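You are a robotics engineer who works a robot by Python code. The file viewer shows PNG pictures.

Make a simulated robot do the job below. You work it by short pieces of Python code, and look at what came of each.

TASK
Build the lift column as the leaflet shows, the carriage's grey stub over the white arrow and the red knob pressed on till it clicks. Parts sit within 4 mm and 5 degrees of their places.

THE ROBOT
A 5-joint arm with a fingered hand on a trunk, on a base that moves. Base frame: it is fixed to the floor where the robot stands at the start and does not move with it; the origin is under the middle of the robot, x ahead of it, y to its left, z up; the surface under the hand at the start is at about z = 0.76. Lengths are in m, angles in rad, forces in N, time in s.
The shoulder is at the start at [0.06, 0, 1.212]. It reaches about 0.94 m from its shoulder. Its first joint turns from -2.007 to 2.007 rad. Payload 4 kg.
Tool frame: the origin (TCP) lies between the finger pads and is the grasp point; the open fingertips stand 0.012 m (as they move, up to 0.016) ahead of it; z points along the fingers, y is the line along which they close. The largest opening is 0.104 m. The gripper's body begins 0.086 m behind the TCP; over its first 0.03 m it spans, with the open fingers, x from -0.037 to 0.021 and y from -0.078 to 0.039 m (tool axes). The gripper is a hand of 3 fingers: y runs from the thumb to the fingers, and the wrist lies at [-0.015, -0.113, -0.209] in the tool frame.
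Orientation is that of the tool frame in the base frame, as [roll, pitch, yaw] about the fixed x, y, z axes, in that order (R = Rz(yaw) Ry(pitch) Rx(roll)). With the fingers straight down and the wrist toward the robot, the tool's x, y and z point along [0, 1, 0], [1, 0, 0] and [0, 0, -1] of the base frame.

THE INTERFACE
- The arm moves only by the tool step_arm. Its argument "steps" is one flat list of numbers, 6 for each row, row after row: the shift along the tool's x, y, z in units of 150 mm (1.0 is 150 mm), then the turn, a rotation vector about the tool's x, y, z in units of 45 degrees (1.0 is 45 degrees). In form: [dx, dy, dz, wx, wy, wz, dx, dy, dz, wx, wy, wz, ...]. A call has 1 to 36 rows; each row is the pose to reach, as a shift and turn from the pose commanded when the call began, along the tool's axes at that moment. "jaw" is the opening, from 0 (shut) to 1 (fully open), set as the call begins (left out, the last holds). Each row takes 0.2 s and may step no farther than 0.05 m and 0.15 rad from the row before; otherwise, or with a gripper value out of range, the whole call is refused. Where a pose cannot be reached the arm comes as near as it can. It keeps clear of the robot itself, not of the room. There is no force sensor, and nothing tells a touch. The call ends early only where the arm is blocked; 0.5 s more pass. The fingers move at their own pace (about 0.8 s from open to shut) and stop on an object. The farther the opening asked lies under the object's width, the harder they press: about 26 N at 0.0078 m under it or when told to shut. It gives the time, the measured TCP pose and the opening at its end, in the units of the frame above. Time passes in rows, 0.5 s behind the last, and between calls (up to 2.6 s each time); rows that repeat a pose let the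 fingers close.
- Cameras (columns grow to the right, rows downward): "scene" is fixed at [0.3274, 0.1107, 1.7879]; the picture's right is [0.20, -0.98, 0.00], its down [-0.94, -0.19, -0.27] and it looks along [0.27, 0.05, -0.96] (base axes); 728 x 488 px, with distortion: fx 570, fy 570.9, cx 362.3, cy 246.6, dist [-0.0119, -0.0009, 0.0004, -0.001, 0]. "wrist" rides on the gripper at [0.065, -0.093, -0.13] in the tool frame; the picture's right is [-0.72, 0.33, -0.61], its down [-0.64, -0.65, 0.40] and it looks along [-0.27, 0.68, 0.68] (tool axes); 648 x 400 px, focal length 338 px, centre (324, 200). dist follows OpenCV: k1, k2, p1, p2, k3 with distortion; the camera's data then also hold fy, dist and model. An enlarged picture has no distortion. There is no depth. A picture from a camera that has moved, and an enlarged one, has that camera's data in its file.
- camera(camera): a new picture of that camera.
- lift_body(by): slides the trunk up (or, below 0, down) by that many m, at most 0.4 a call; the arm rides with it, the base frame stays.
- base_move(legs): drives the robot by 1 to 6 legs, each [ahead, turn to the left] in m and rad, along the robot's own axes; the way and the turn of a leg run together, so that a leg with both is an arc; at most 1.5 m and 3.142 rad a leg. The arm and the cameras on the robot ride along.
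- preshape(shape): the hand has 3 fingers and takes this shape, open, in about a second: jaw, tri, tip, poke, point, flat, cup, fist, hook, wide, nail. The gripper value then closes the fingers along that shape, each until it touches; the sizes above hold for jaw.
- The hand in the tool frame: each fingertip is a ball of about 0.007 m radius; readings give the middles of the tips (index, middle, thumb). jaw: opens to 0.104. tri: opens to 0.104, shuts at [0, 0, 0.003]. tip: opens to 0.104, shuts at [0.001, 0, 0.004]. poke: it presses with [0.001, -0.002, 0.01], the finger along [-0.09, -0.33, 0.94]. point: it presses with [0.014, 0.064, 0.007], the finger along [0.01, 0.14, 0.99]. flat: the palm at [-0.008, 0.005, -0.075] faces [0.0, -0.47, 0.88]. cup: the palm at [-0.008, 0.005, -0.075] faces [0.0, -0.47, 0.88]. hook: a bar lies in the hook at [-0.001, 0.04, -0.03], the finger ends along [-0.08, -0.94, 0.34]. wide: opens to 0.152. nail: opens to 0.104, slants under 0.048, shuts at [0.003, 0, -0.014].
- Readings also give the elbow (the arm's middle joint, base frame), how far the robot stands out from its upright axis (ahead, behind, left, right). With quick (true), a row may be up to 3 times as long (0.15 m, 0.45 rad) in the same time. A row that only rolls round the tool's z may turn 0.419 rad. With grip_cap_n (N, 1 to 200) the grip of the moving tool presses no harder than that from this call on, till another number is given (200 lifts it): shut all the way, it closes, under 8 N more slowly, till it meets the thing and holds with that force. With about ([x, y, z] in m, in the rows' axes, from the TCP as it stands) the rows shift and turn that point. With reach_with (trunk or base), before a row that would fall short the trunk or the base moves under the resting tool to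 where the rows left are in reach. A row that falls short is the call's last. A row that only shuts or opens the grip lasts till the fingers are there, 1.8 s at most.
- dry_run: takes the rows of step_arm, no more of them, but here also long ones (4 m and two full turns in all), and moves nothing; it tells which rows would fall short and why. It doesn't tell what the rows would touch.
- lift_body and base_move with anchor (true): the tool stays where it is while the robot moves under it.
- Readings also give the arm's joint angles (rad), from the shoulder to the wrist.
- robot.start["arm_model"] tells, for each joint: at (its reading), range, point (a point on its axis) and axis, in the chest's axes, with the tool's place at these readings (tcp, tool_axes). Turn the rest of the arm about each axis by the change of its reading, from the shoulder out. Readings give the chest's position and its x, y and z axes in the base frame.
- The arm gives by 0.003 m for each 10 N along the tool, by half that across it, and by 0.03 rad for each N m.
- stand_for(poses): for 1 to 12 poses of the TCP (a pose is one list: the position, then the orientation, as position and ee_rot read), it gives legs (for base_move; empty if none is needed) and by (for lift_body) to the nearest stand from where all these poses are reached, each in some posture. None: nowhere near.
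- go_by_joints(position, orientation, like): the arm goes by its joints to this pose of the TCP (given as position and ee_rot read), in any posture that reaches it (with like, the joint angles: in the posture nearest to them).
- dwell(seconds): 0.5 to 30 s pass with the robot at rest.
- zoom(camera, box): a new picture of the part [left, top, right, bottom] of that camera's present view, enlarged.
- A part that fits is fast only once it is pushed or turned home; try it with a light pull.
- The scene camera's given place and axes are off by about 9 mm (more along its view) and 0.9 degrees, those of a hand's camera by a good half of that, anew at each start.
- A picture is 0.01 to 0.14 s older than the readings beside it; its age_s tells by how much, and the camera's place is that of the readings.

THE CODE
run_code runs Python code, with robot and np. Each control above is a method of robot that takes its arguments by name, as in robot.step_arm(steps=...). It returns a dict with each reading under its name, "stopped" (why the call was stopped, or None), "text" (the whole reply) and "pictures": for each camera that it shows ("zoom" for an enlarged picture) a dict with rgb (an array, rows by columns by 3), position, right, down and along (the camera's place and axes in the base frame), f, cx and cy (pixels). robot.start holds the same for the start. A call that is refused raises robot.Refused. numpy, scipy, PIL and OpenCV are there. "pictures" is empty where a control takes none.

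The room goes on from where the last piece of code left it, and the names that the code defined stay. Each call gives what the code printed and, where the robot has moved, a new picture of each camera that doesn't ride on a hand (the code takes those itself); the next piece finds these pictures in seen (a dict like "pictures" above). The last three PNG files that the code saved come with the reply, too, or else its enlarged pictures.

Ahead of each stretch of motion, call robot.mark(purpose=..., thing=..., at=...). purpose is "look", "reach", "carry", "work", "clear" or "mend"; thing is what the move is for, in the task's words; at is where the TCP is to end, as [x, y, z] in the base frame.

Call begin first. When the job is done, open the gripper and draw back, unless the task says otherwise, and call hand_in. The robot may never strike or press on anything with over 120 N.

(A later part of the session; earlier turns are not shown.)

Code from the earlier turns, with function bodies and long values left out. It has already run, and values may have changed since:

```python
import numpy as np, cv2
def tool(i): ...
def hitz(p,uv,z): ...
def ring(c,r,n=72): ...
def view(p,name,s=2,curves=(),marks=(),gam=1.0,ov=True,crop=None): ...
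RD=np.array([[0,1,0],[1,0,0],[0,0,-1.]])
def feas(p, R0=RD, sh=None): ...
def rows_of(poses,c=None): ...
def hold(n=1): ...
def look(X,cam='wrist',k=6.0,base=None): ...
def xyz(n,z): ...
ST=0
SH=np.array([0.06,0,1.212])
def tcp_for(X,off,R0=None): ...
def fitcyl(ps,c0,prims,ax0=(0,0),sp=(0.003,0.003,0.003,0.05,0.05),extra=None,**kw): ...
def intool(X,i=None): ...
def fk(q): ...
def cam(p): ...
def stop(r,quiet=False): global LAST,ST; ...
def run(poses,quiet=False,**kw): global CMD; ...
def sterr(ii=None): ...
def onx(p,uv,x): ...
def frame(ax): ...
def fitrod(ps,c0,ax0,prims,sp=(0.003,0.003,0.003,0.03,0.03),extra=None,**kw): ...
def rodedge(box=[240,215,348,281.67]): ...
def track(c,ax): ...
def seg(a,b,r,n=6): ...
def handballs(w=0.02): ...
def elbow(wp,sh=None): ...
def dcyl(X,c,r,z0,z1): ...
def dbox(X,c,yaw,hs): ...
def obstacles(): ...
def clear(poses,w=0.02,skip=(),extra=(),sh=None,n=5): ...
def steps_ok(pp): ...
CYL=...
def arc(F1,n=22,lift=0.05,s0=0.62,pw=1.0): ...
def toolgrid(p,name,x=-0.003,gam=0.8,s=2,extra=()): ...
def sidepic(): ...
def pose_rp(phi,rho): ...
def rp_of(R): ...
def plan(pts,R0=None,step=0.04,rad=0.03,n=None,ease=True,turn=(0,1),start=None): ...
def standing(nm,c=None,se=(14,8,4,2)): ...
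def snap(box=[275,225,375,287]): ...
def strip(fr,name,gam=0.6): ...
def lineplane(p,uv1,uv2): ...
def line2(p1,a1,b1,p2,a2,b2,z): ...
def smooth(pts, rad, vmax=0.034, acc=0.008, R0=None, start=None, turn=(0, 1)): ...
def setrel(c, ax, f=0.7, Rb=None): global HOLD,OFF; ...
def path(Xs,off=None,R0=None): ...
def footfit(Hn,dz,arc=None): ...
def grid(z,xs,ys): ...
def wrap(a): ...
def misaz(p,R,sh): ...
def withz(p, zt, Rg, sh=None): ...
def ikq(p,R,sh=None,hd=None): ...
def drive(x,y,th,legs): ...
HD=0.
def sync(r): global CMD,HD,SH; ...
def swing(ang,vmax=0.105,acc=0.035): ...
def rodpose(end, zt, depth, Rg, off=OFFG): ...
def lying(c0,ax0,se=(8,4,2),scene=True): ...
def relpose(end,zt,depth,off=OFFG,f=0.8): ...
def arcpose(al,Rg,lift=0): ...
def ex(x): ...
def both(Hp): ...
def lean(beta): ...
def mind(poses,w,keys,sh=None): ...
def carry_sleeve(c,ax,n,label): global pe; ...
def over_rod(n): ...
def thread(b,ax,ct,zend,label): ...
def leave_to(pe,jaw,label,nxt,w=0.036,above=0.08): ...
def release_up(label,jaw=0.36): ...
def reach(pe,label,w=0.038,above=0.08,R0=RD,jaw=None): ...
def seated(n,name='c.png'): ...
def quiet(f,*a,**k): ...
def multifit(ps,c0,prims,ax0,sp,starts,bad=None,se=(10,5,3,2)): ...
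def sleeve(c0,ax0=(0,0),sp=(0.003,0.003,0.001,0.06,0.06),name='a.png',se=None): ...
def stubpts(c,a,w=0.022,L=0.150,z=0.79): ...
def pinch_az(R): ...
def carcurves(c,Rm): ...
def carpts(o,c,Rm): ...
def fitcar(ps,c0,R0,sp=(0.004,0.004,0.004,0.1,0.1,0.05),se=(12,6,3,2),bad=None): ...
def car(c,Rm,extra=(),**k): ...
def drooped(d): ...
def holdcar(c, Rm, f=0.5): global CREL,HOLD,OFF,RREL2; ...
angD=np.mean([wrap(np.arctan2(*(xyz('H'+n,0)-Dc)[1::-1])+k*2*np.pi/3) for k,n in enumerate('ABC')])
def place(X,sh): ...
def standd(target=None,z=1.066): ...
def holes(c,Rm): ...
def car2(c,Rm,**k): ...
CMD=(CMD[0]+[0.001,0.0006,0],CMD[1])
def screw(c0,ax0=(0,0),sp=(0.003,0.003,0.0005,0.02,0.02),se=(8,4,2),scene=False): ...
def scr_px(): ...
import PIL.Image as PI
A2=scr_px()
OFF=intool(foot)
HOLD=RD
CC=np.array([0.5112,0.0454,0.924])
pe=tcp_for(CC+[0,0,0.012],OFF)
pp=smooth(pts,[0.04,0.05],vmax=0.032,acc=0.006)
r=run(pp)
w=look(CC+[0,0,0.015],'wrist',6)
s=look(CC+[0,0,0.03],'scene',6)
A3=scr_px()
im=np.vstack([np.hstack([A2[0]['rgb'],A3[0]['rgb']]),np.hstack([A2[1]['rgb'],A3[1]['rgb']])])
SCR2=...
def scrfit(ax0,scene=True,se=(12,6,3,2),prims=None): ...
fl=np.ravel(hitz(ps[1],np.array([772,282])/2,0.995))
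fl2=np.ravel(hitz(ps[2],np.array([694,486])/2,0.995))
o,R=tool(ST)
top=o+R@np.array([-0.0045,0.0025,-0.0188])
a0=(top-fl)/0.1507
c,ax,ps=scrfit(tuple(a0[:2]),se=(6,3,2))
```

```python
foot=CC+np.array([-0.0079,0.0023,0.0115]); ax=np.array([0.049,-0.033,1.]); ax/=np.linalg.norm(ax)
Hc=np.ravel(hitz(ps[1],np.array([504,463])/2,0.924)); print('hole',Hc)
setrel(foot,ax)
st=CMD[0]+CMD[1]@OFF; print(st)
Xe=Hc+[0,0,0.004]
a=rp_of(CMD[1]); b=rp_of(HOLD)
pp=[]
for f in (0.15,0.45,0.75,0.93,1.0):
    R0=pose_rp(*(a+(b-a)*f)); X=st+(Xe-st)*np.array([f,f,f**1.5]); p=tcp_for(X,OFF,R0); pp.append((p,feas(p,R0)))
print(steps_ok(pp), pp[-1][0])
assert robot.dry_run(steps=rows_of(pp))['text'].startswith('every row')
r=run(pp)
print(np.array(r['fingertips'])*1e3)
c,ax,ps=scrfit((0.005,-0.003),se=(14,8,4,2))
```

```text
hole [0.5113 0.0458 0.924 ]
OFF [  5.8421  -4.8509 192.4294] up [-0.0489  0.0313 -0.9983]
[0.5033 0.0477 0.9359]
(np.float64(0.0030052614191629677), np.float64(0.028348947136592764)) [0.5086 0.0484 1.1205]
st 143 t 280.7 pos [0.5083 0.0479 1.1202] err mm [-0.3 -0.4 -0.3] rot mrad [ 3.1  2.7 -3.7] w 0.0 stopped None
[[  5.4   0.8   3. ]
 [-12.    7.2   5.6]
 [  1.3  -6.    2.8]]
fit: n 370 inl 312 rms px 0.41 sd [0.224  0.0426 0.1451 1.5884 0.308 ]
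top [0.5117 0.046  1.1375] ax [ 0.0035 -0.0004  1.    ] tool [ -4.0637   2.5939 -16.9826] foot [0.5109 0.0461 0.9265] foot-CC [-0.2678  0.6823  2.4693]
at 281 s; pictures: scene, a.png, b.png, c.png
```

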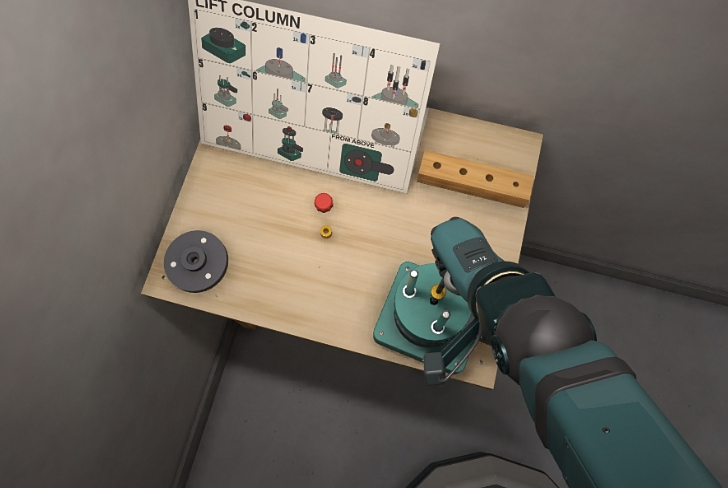

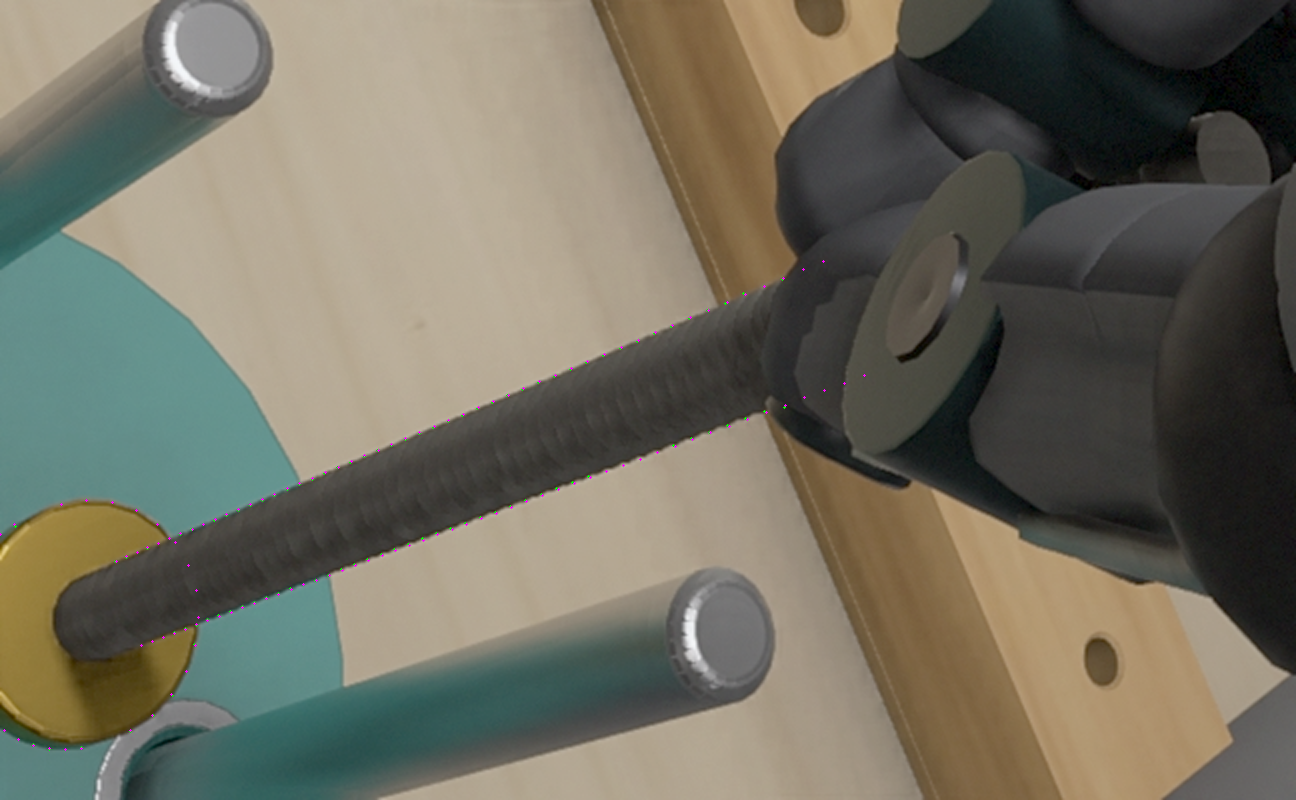

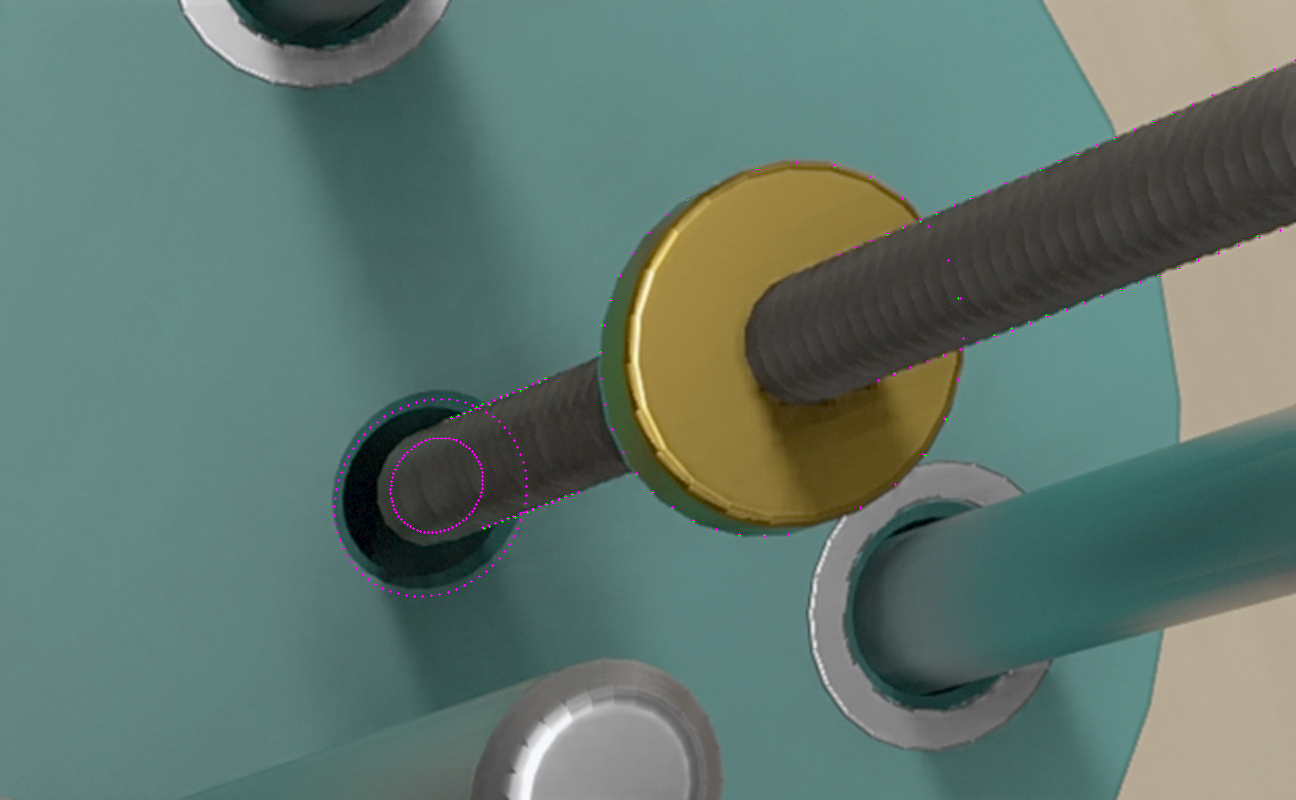

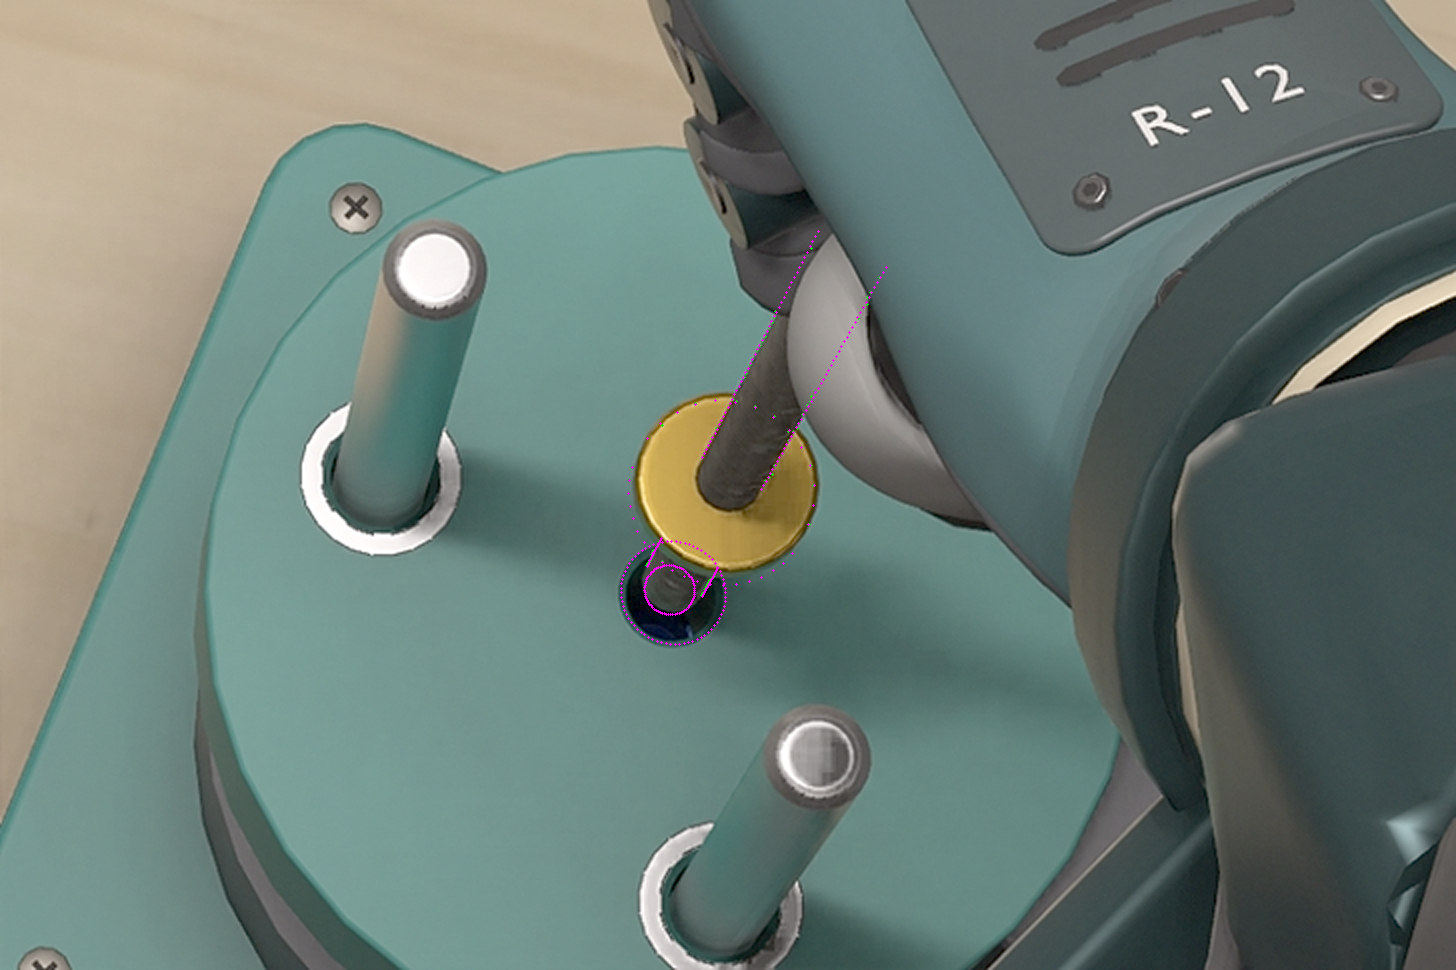

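```python
p0=CMD[0].copy()
pe=p0+[0.0004,-0.0005,-0.052]
robot.mark(purpose='carry',thing='lead screw',at=[float(x) for x in pe+[0,0,-0.009]])
pp=[]
for dz in (0.003,0.009,0.018,0.027,0.035,0.041,0.045,0.049,0.052):
    p=p0+(pe-p0)*dz/0.052; pp.append((p,feas(p,HOLD)))
assert robot.dry_run(steps=rows_of(pp))['text'].startswith('every row')
r=run(pp)
print(np.array(r['fingertips'])*1e3)
SCR3=SCR2[:3]
c,ax,ps=scrfit((0.003,-0.002),se=(10,6,3,2),prims=SCR3)
```

```text
st 144 t 282.8 pos [0.5096 0.0472 1.0687] err mm [ 0.6 -0.6  0.1] rot mrad [ 3.3  1.5 -4. ] w 0.0 stopped None
[[  5.4   0.8   3. ]
 [-12.    7.2   5.6]
 [  1.3  -6.    2.8]]
fit: n 298 inl 237 rms px 0.36 sd [0.3131 0.0555 0.1905 2.3432 0.4319]
top [0.5154 0.0451 1.0862] ax [0.019  0.0024 0.9998] tool [ -5.3955   4.7038 -17.151 ] foot [0.5114 0.0446 0.8752] foot-CC [  0.1893  -0.8101 -48.7929]
at 283 s; pictures: scene, a.png, b.png, c.png
```

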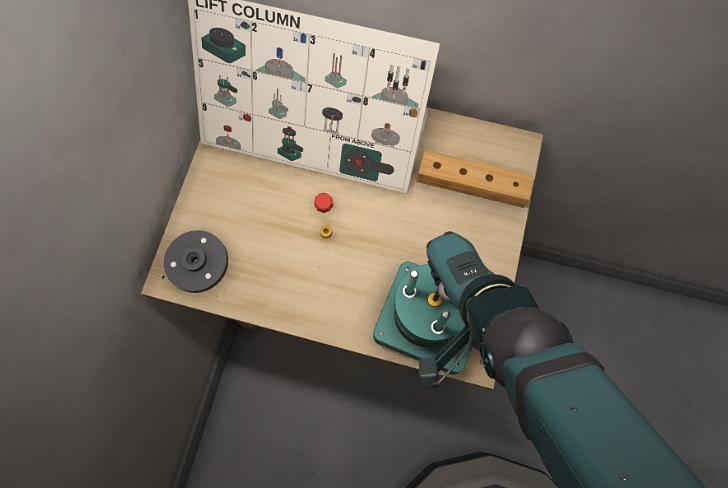

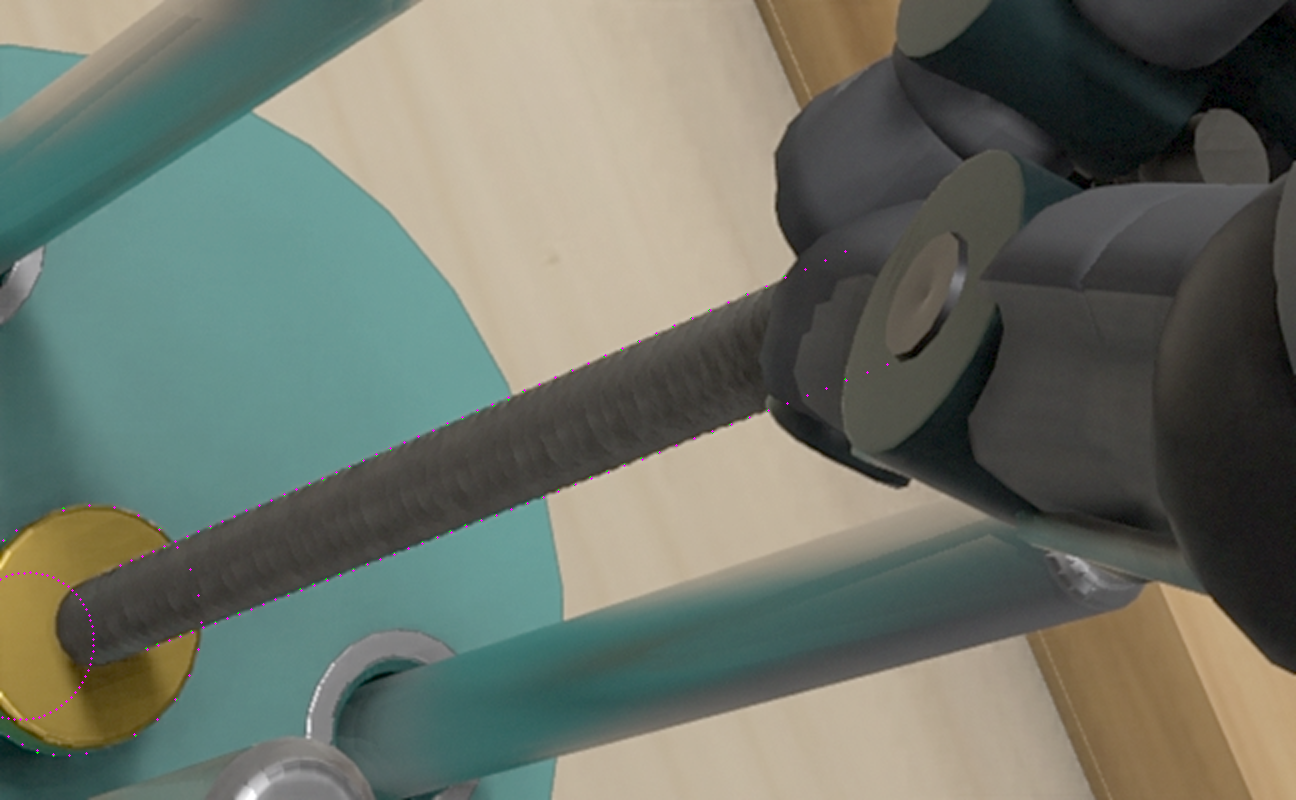

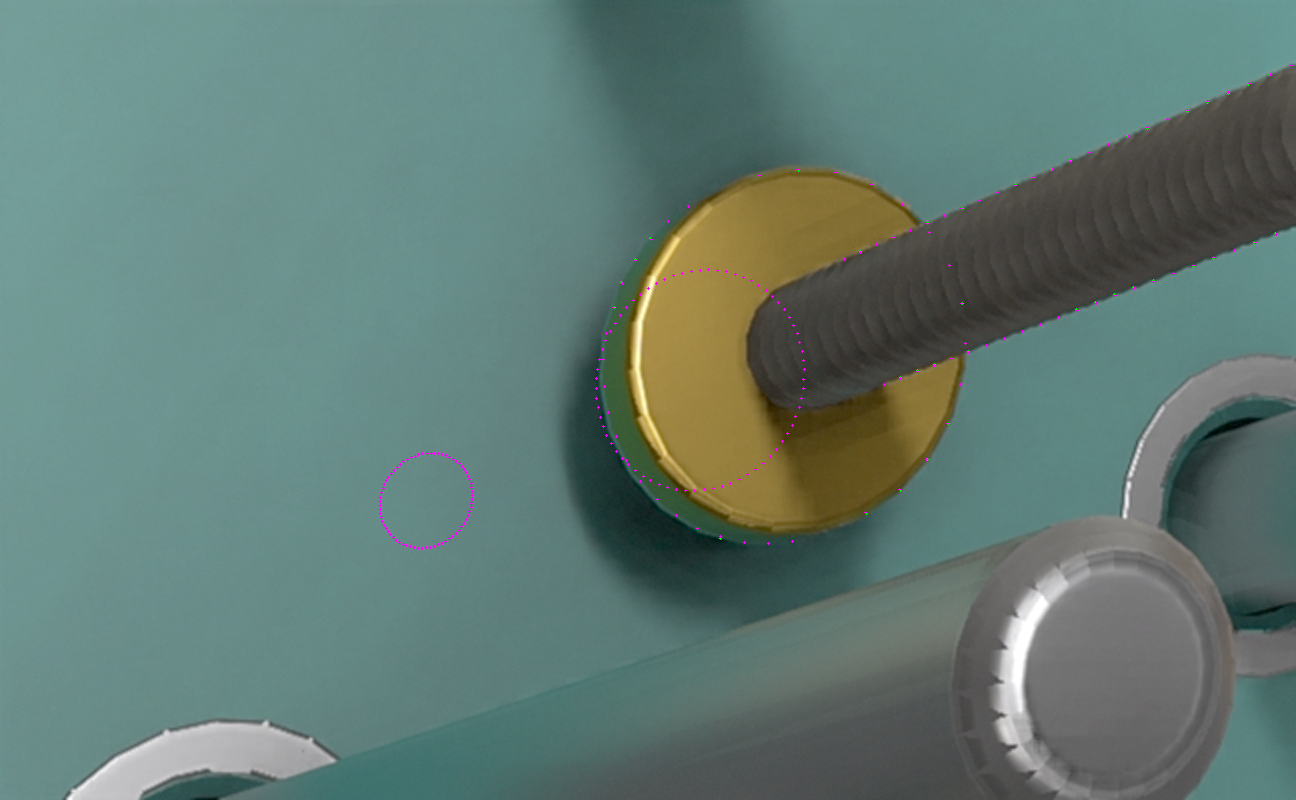

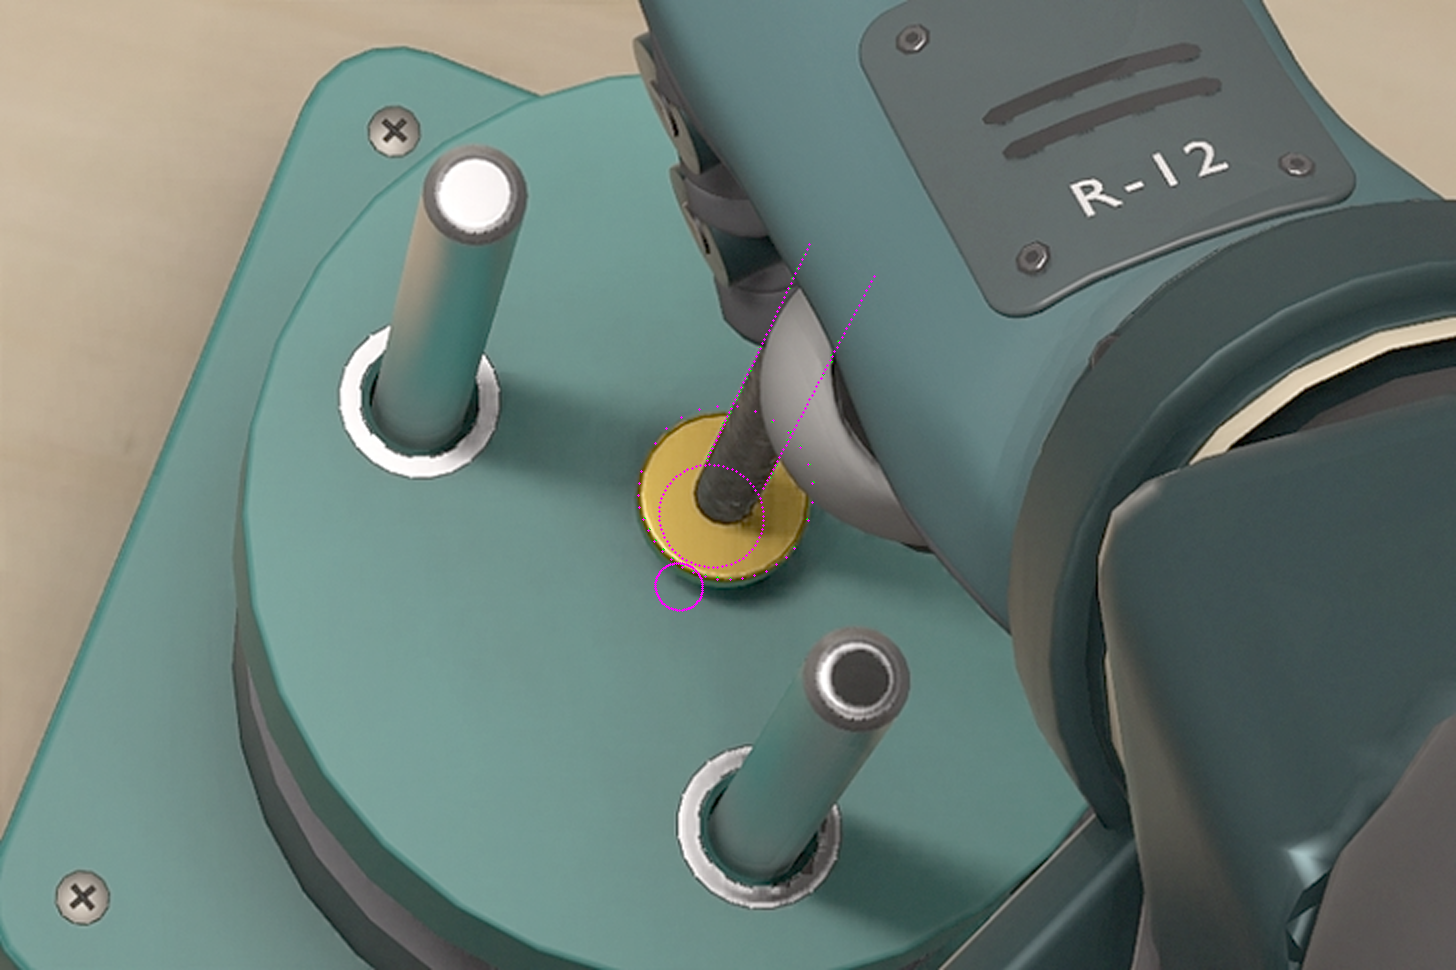

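```python
p0=CMD[0].copy()
pe=p0+[-0.001,0,-0.0105]
pp=[]
for f in (0.3,0.65,0.88,1.0):
    p=p0+(pe-p0)*f; pp.append((p,feas(p,HOLD)))
r=run(pp)
print(np.array(r['fingertips'])*1e3)
c,ax,ps=scrfit((0.005,-0.002),se=(10,6,3,2),prims=SCR3,scene=False)
s=look(CC+[0,0,0.03],'scene',6); view(s,'c.png',2,gam=0.6,curves=[ring(CC+[0,0,0.0035],0.011)])
```

```text
st 145 t 283.8 pos [0.5084 0.0472 1.0584] err mm [ 0.4 -0.7  0.4] rot mrad [ 3.4  2.  -4.4] w 0.0 stopped None
[[  5.4   0.8   3. ]
 [-12.3   7.3   4.1]
 [  1.3  -6.    2.8]]
fit: n 186 inl 177 rms px 0.32 sd [0.5081 0.0766 0.263  3.7513 0.5754]
top [0.515  0.0449 1.0773] ax [0.0227 0.0009 0.9997] tool [ -5.8842   5.3379 -18.4419] foot [0.5102 0.0447 0.8663] foot-CC [ -0.9761  -0.6509 -57.6905]
at 284 s; pictures: scene, a.png, b.png, c.png
```

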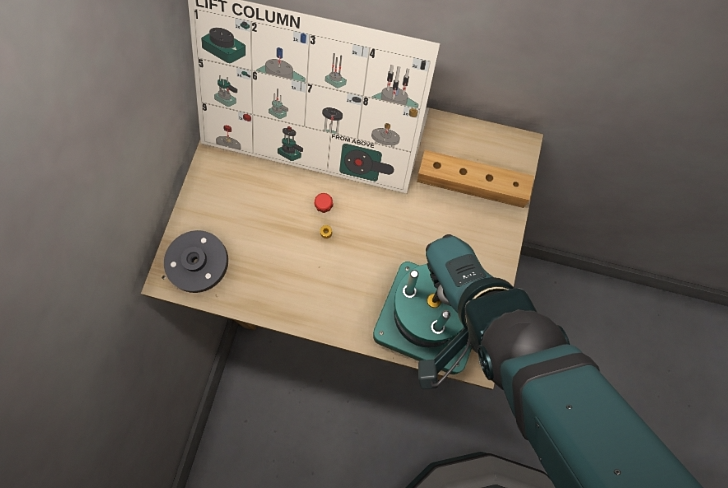

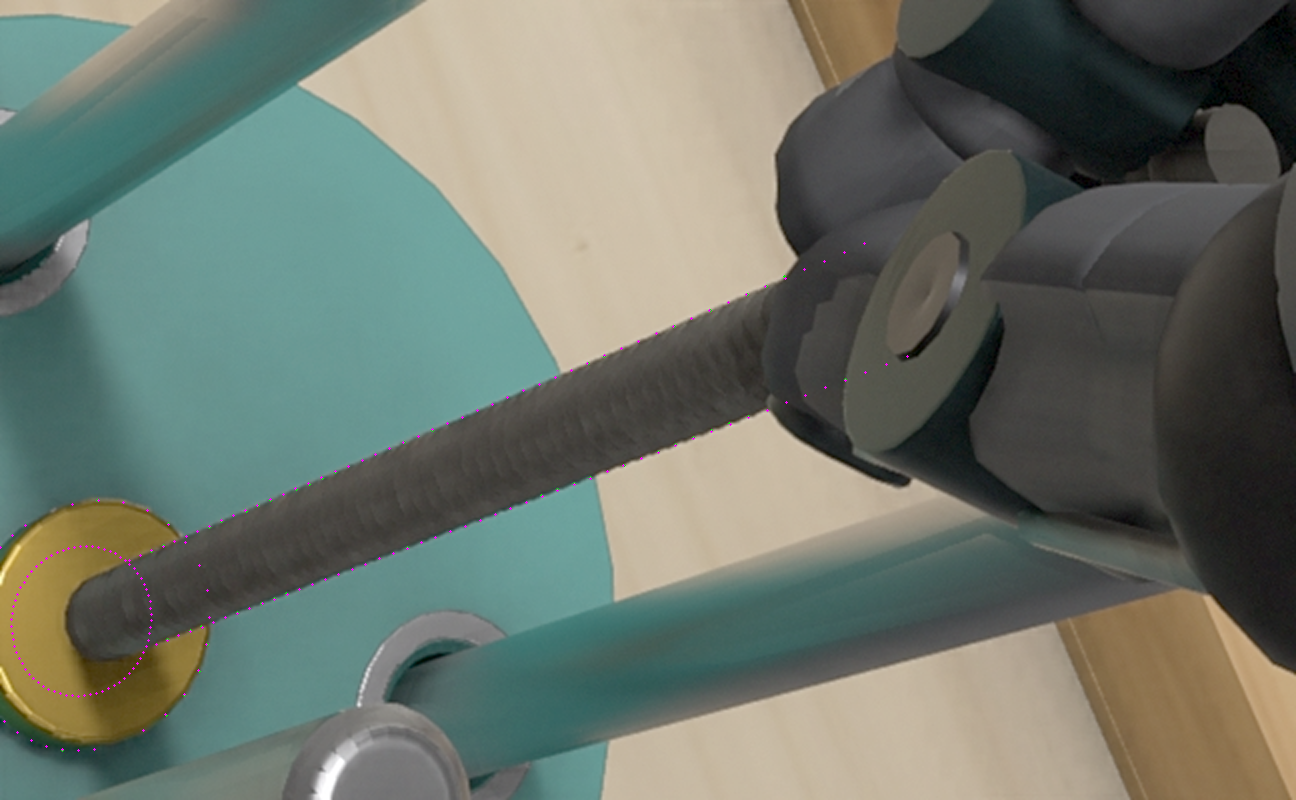

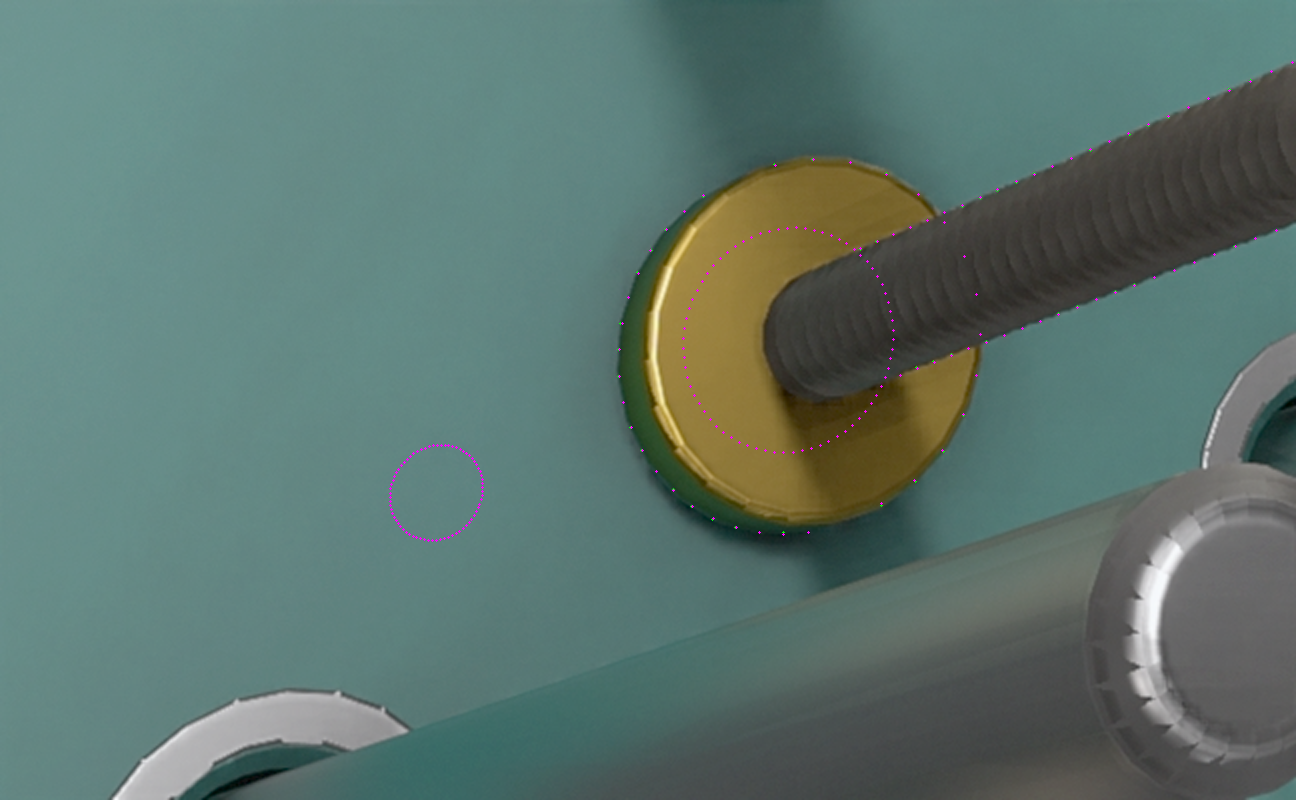

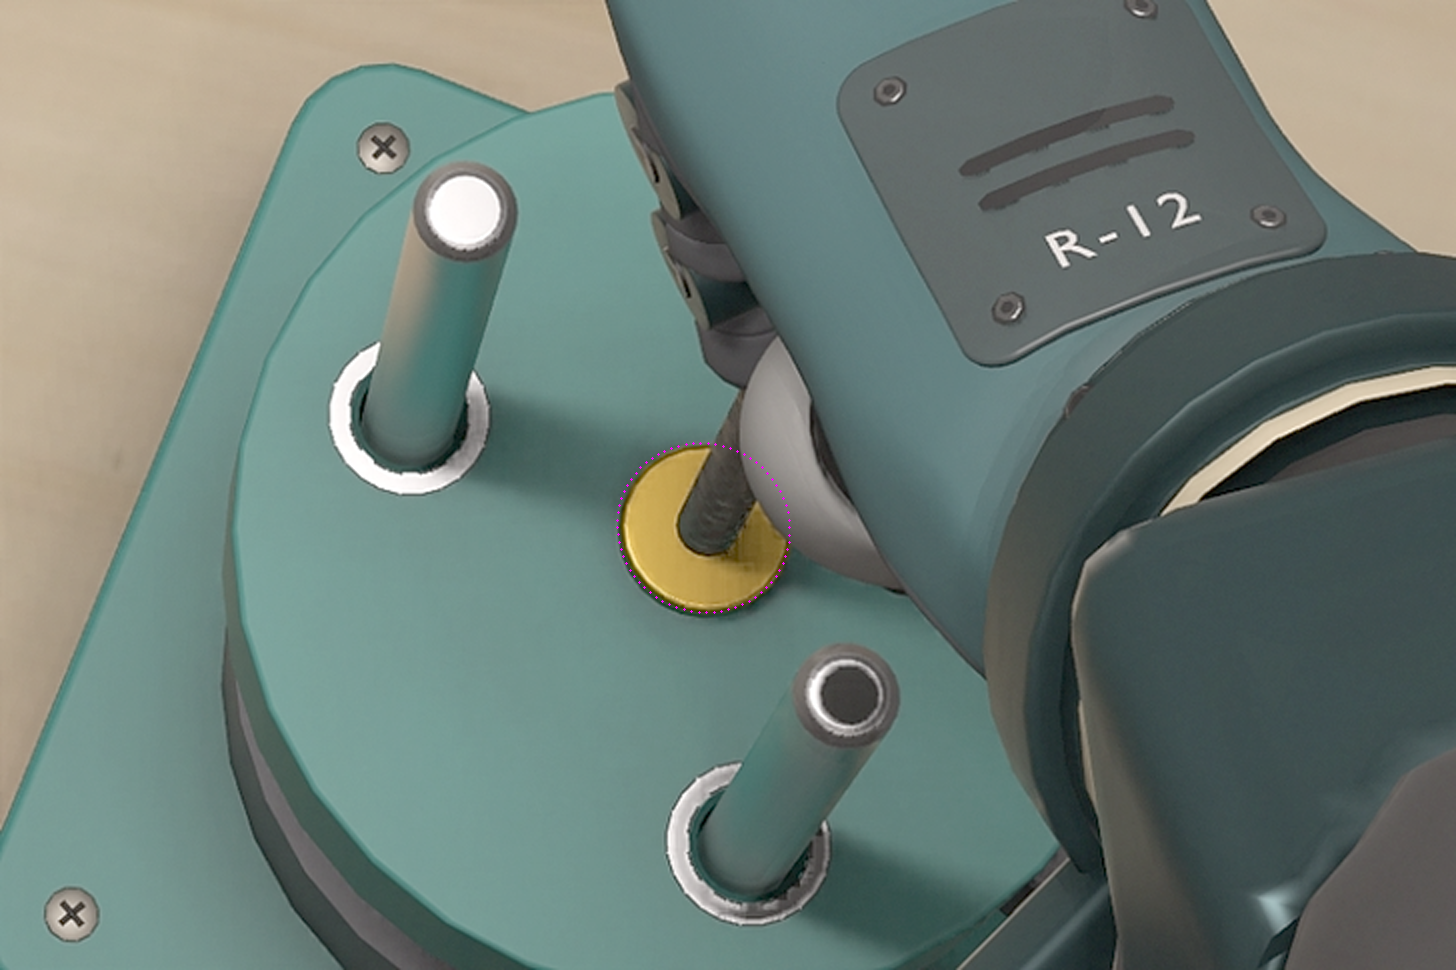

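```python
hubp=np.array([0.5413,0.4777,0.7895]); colp=np.array([0.511,0.0446,1.052])
dots=np.array([xyz('dot'+n,0)[:2] for n in 'ABC']); hb=xyz('hub',0)[:2]
an=np.degrees(np.arctan2(*(dots-dots.mean(0)).T[::-1])); print(an, dots.mean(0), hb, np.linalg.norm(dots-dots.mean(0),axis=1))
angP=np.mean(an%120); print(angP, angD)
print(HD,SH)
def yawof(R): return np.degrees(np.arctan2(R[1,1],R[0,1]))
hd=np.radians(82.1) if HD>7 else HD
for L in (0,0.10,0.12,0.13,0.14,0.16):
    sh=SH+L*np.array([np.cos(hd),np.sin(hd),0])
    R1=feas(hubp,RD,sh); R2=feas(colp,RD,sh)
    print(L,round(yawof(R2)-yawof(R1),2),ikq(hubp,R1,sh,HD),ikq(colp+[0,0,0.07],R2,sh,HD))
```

```text
[ 111.5075   -8.4808 -128.4445] [0.5417 0.4778] [0.5416 0.4778] [0.04 0.04 0.04]
111.52742278588487 1.353518664682734
1.4329582027710634 [ 0.0156 -0.1917  1.2109]
0 -26.92 [ 0.5456  1.7405  0.2127  0.5419 -0.      0.7674] [ 1.0154  0.2971  1.9482  0.2498 -0.      0.4514]
0.1 -32.78 [0.6134 1.5875 0.579  0.3286 0.     0.6863] [ 1.1856  0.1769  2.1158  0.2024 -0.      0.4053]
0.12 -34.06 [0.6287 1.4951 0.7744 0.2255 0.     0.6707] [1.2232 0.1573 2.1417 0.1961 0.     0.3979]
0.13 -34.71 [ 0.6366  1.4605  0.8498  0.1849 -0.      0.6629] [1.2424 0.1482 2.1537 0.1933 0.     0.3945]
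0.14 -35.36 [0.6447 1.4301 0.9169 0.1481 0.     0.6552] [1.2618 0.1395 2.165  0.1907 0.     0.3913]
0.16 -36.67 [ 0.6615  1.378   1.0344  0.0827 -0.      0.64  ] [ 1.3016  0.1234  2.1857  0.1861 -0.      0.3853]
at 284 s; pictures: none, as the robot has not moved
```

```python
p0=CMD[0].copy()
pe=p0+[0.004,0.012,0.062]
pp=hold(3)+smooth([p0+[0,0,0.045],pe],[0.01],vmax=0.025,acc=0.008,R0=RD,turn=(0.3,1))
print(len(pp),steps_ok(pp))
assert robot.dry_run(steps=rows_of(pp))['text'].startswith('every row')
robot.mark(purpose='clear',thing='lead screw',at=[float(x) for x in pe])
r=run(pp,jaw=0.25)
HOLD=RD
SCR=[('side', -0.142, 0.00393, -0.006, 60), ('far', 0, 0.0032, 10), ('near', -0.154, 0.011, 20), ('far',-0.1507,0.0108,14)]
c,ax=screw([0.5113,0.0452,1.078],sp=(0.003,0.003,0.0003,0.01,0.01),scene=True)
```

```text
9 (np.float64(0.01842587223328862), np.float64(0.02922006907322953))
st 146 t 286.6 pos [0.512  0.0597 1.1188] err mm [-0.  -0.1 -1.2] rot mrad [ 3.3 -2.2 -1.7] w 0.0273 stopped None
fit: n 346 inl 301 rms px 0.39 sd [0.1264 0.039  0.1787 0.5603 0.1988]
screw top [0.5144 0.0445 1.0773] [0.0127 0.0016 0.9999] tool [-14.8829  -4.4271  41.4704]
at 287 s; pictures: scene, a.png, b.png, c.png
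```

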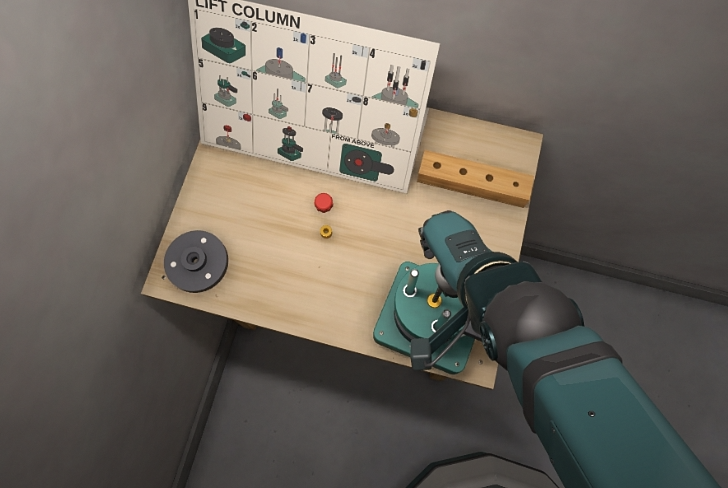

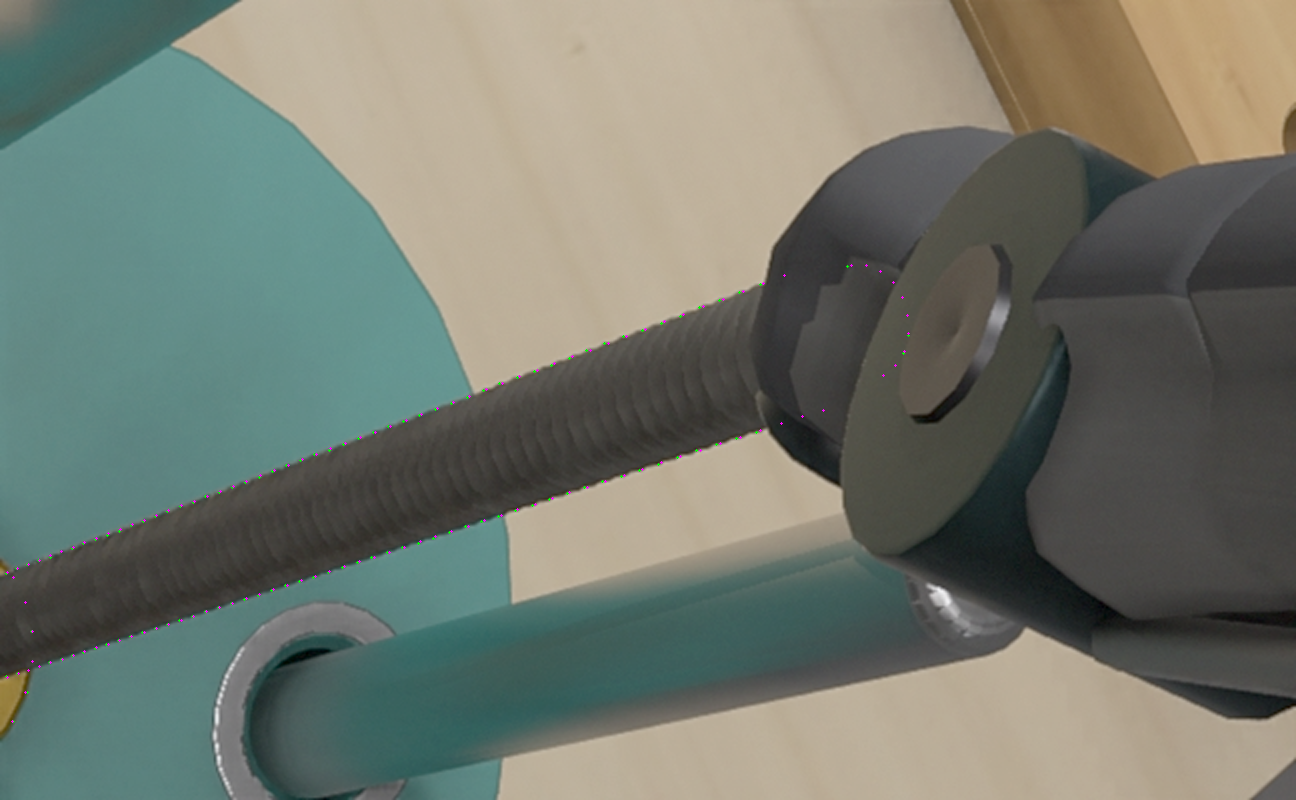

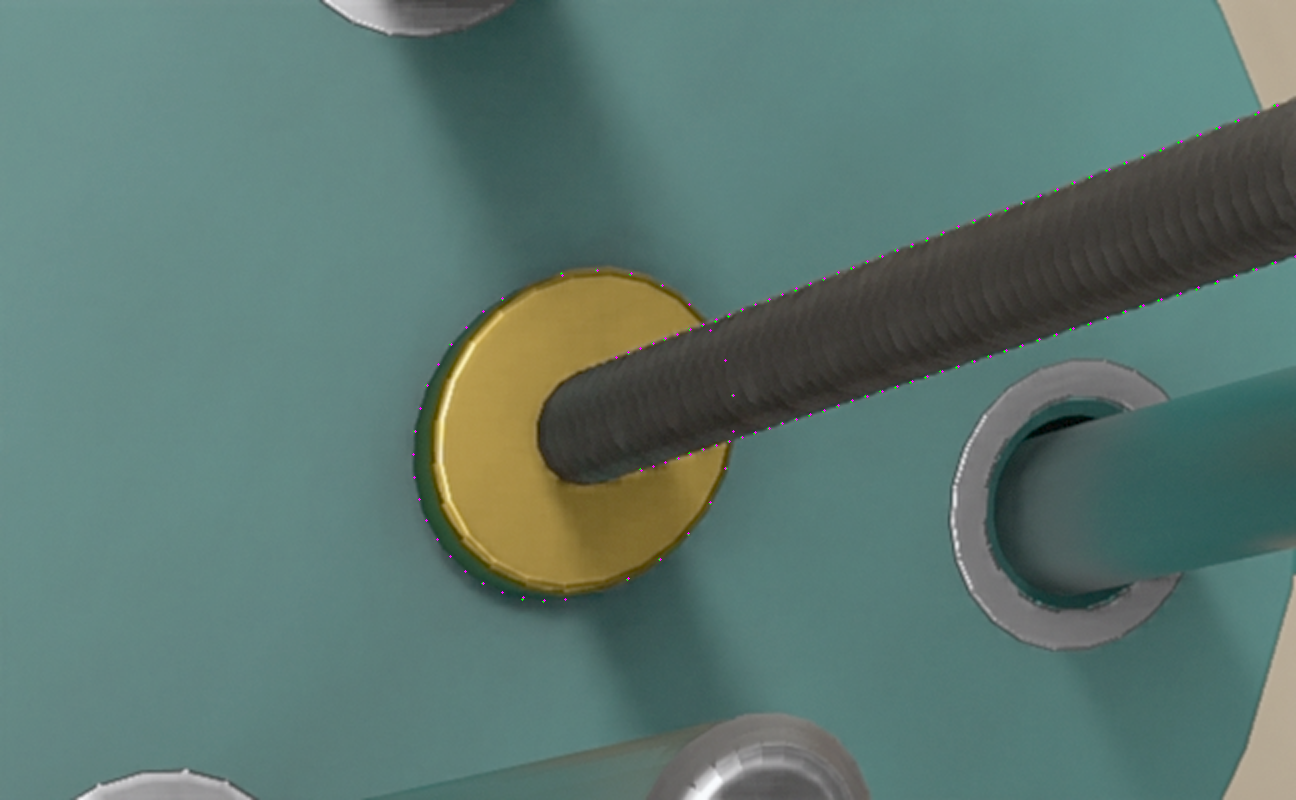

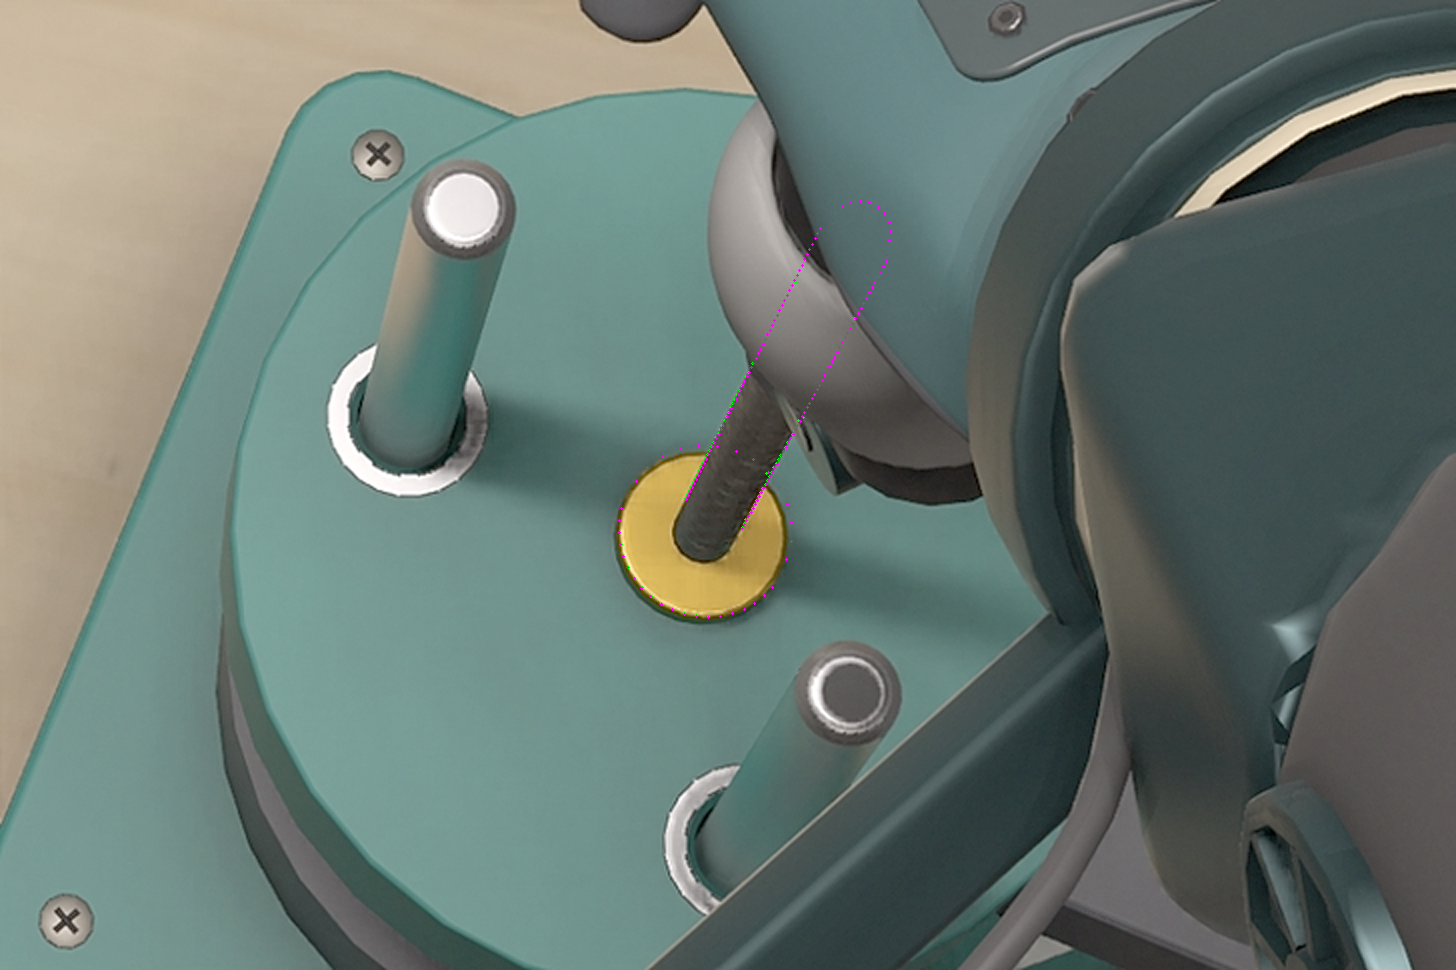

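```python
del CYL['screw']; CYL['screw']=(np.array([0.512,0.045,0]),0.005,0.92,1.078)
robot.mark(purpose='reach',thing='top plate',at=[0.5416,0.4778,0.7895])
r=robot.base_move(legs=[[0.12,0.0]]); print(r['stopped']); print(r['text'])
sync(r)
print(SH,HD,CMD,ST)
```

```text
None
clock: 288.3
position: [0.5268, 0.1805, 1.1197]
ee_rot: [3.139, -0.002, 2.014]
width: 0.0273
shape: jaw
fingertips: [[0.0065, 0.019, 0.0042], [-0.0111, 0.0194, 0.0035], [0.0004, -0.0211, 0.0035]]
joint angles: [0.99, 0.325, 0.0, 1.927, 0.0, 0.241, 0.003]
elbow: [0.1609, -0.0116, 1.5228]
trunk travel left (down, up): [-0.725, 0.265]
robot x, y, heading: [0.0224, -0.1316, 1.436]
stands out: [0.418, 0.286, 0.326, 0.517]
chest position: [0.0228, -0.1328, 1.2119]
chest axes: [[0.1357, 0.9907, 0.0004], [-0.9907, 0.1357, 0.0], [0.0, -0.0004, 1.0]]
st 147 t 288.3 pos [0.5272 0.1801 1.1189] err mm [-0.6 -0.  -0.1] rot mrad [0.  0.5 0.7] w 0.0273 stopped None
SH [ 0.0309 -0.0734  1.2119] heading 82.2005120023263 robot [0.0224, -0.1316, 1.436] q [0.99, 0.325, 0.0, 1.927, 0.0, 0.241, 0.003] misaz 0.00040852931170592965
[ 0.0309 -0.0734  1.2119] 1.4346695812657109 (array([0.5278, 0.1802, 1.1191]), array([[-0.4281,  0.9038,  0.0018],
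       [ 0.9038,  0.428 ,  0.0031],
       [ 0.0021,  0.0029, -1.    ]])) 147
at 288 s; pictures: scene
```

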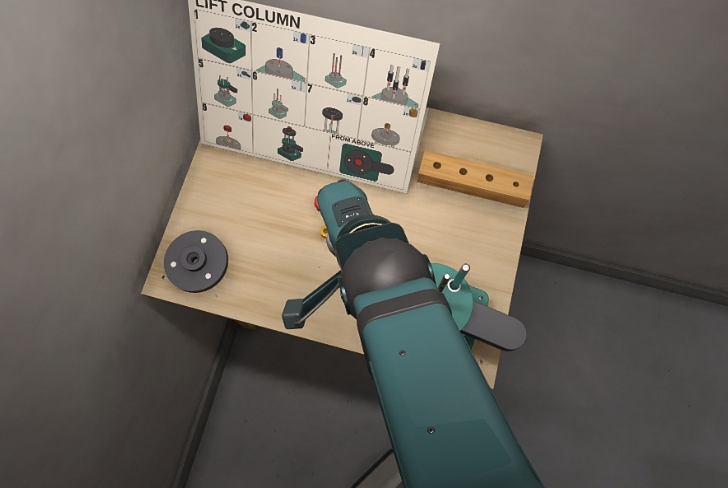

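```python
w=robot.camera(camera='wrist')['pictures']['wrist']
PI.fromarray(w['rgb']).resize((1296,800),PI.BICUBIC).save('a.png')
z1=robot.zoom(camera='scene',box=[300,90,440,184])['pictures']['zoom']; PI.fromarray(z1['rgb']).resize((1456,976),PI.BICUBIC).save('b.png')
z2=robot.zoom(camera='scene',box=[195,90,335,184])['pictures']['zoom']; PI.fromarray(z2['rgb']).resize((1456,976),PI.BICUBIC).save('c.png')
```

```text
at 288 s; pictures: a.png, b.png, c.png
```

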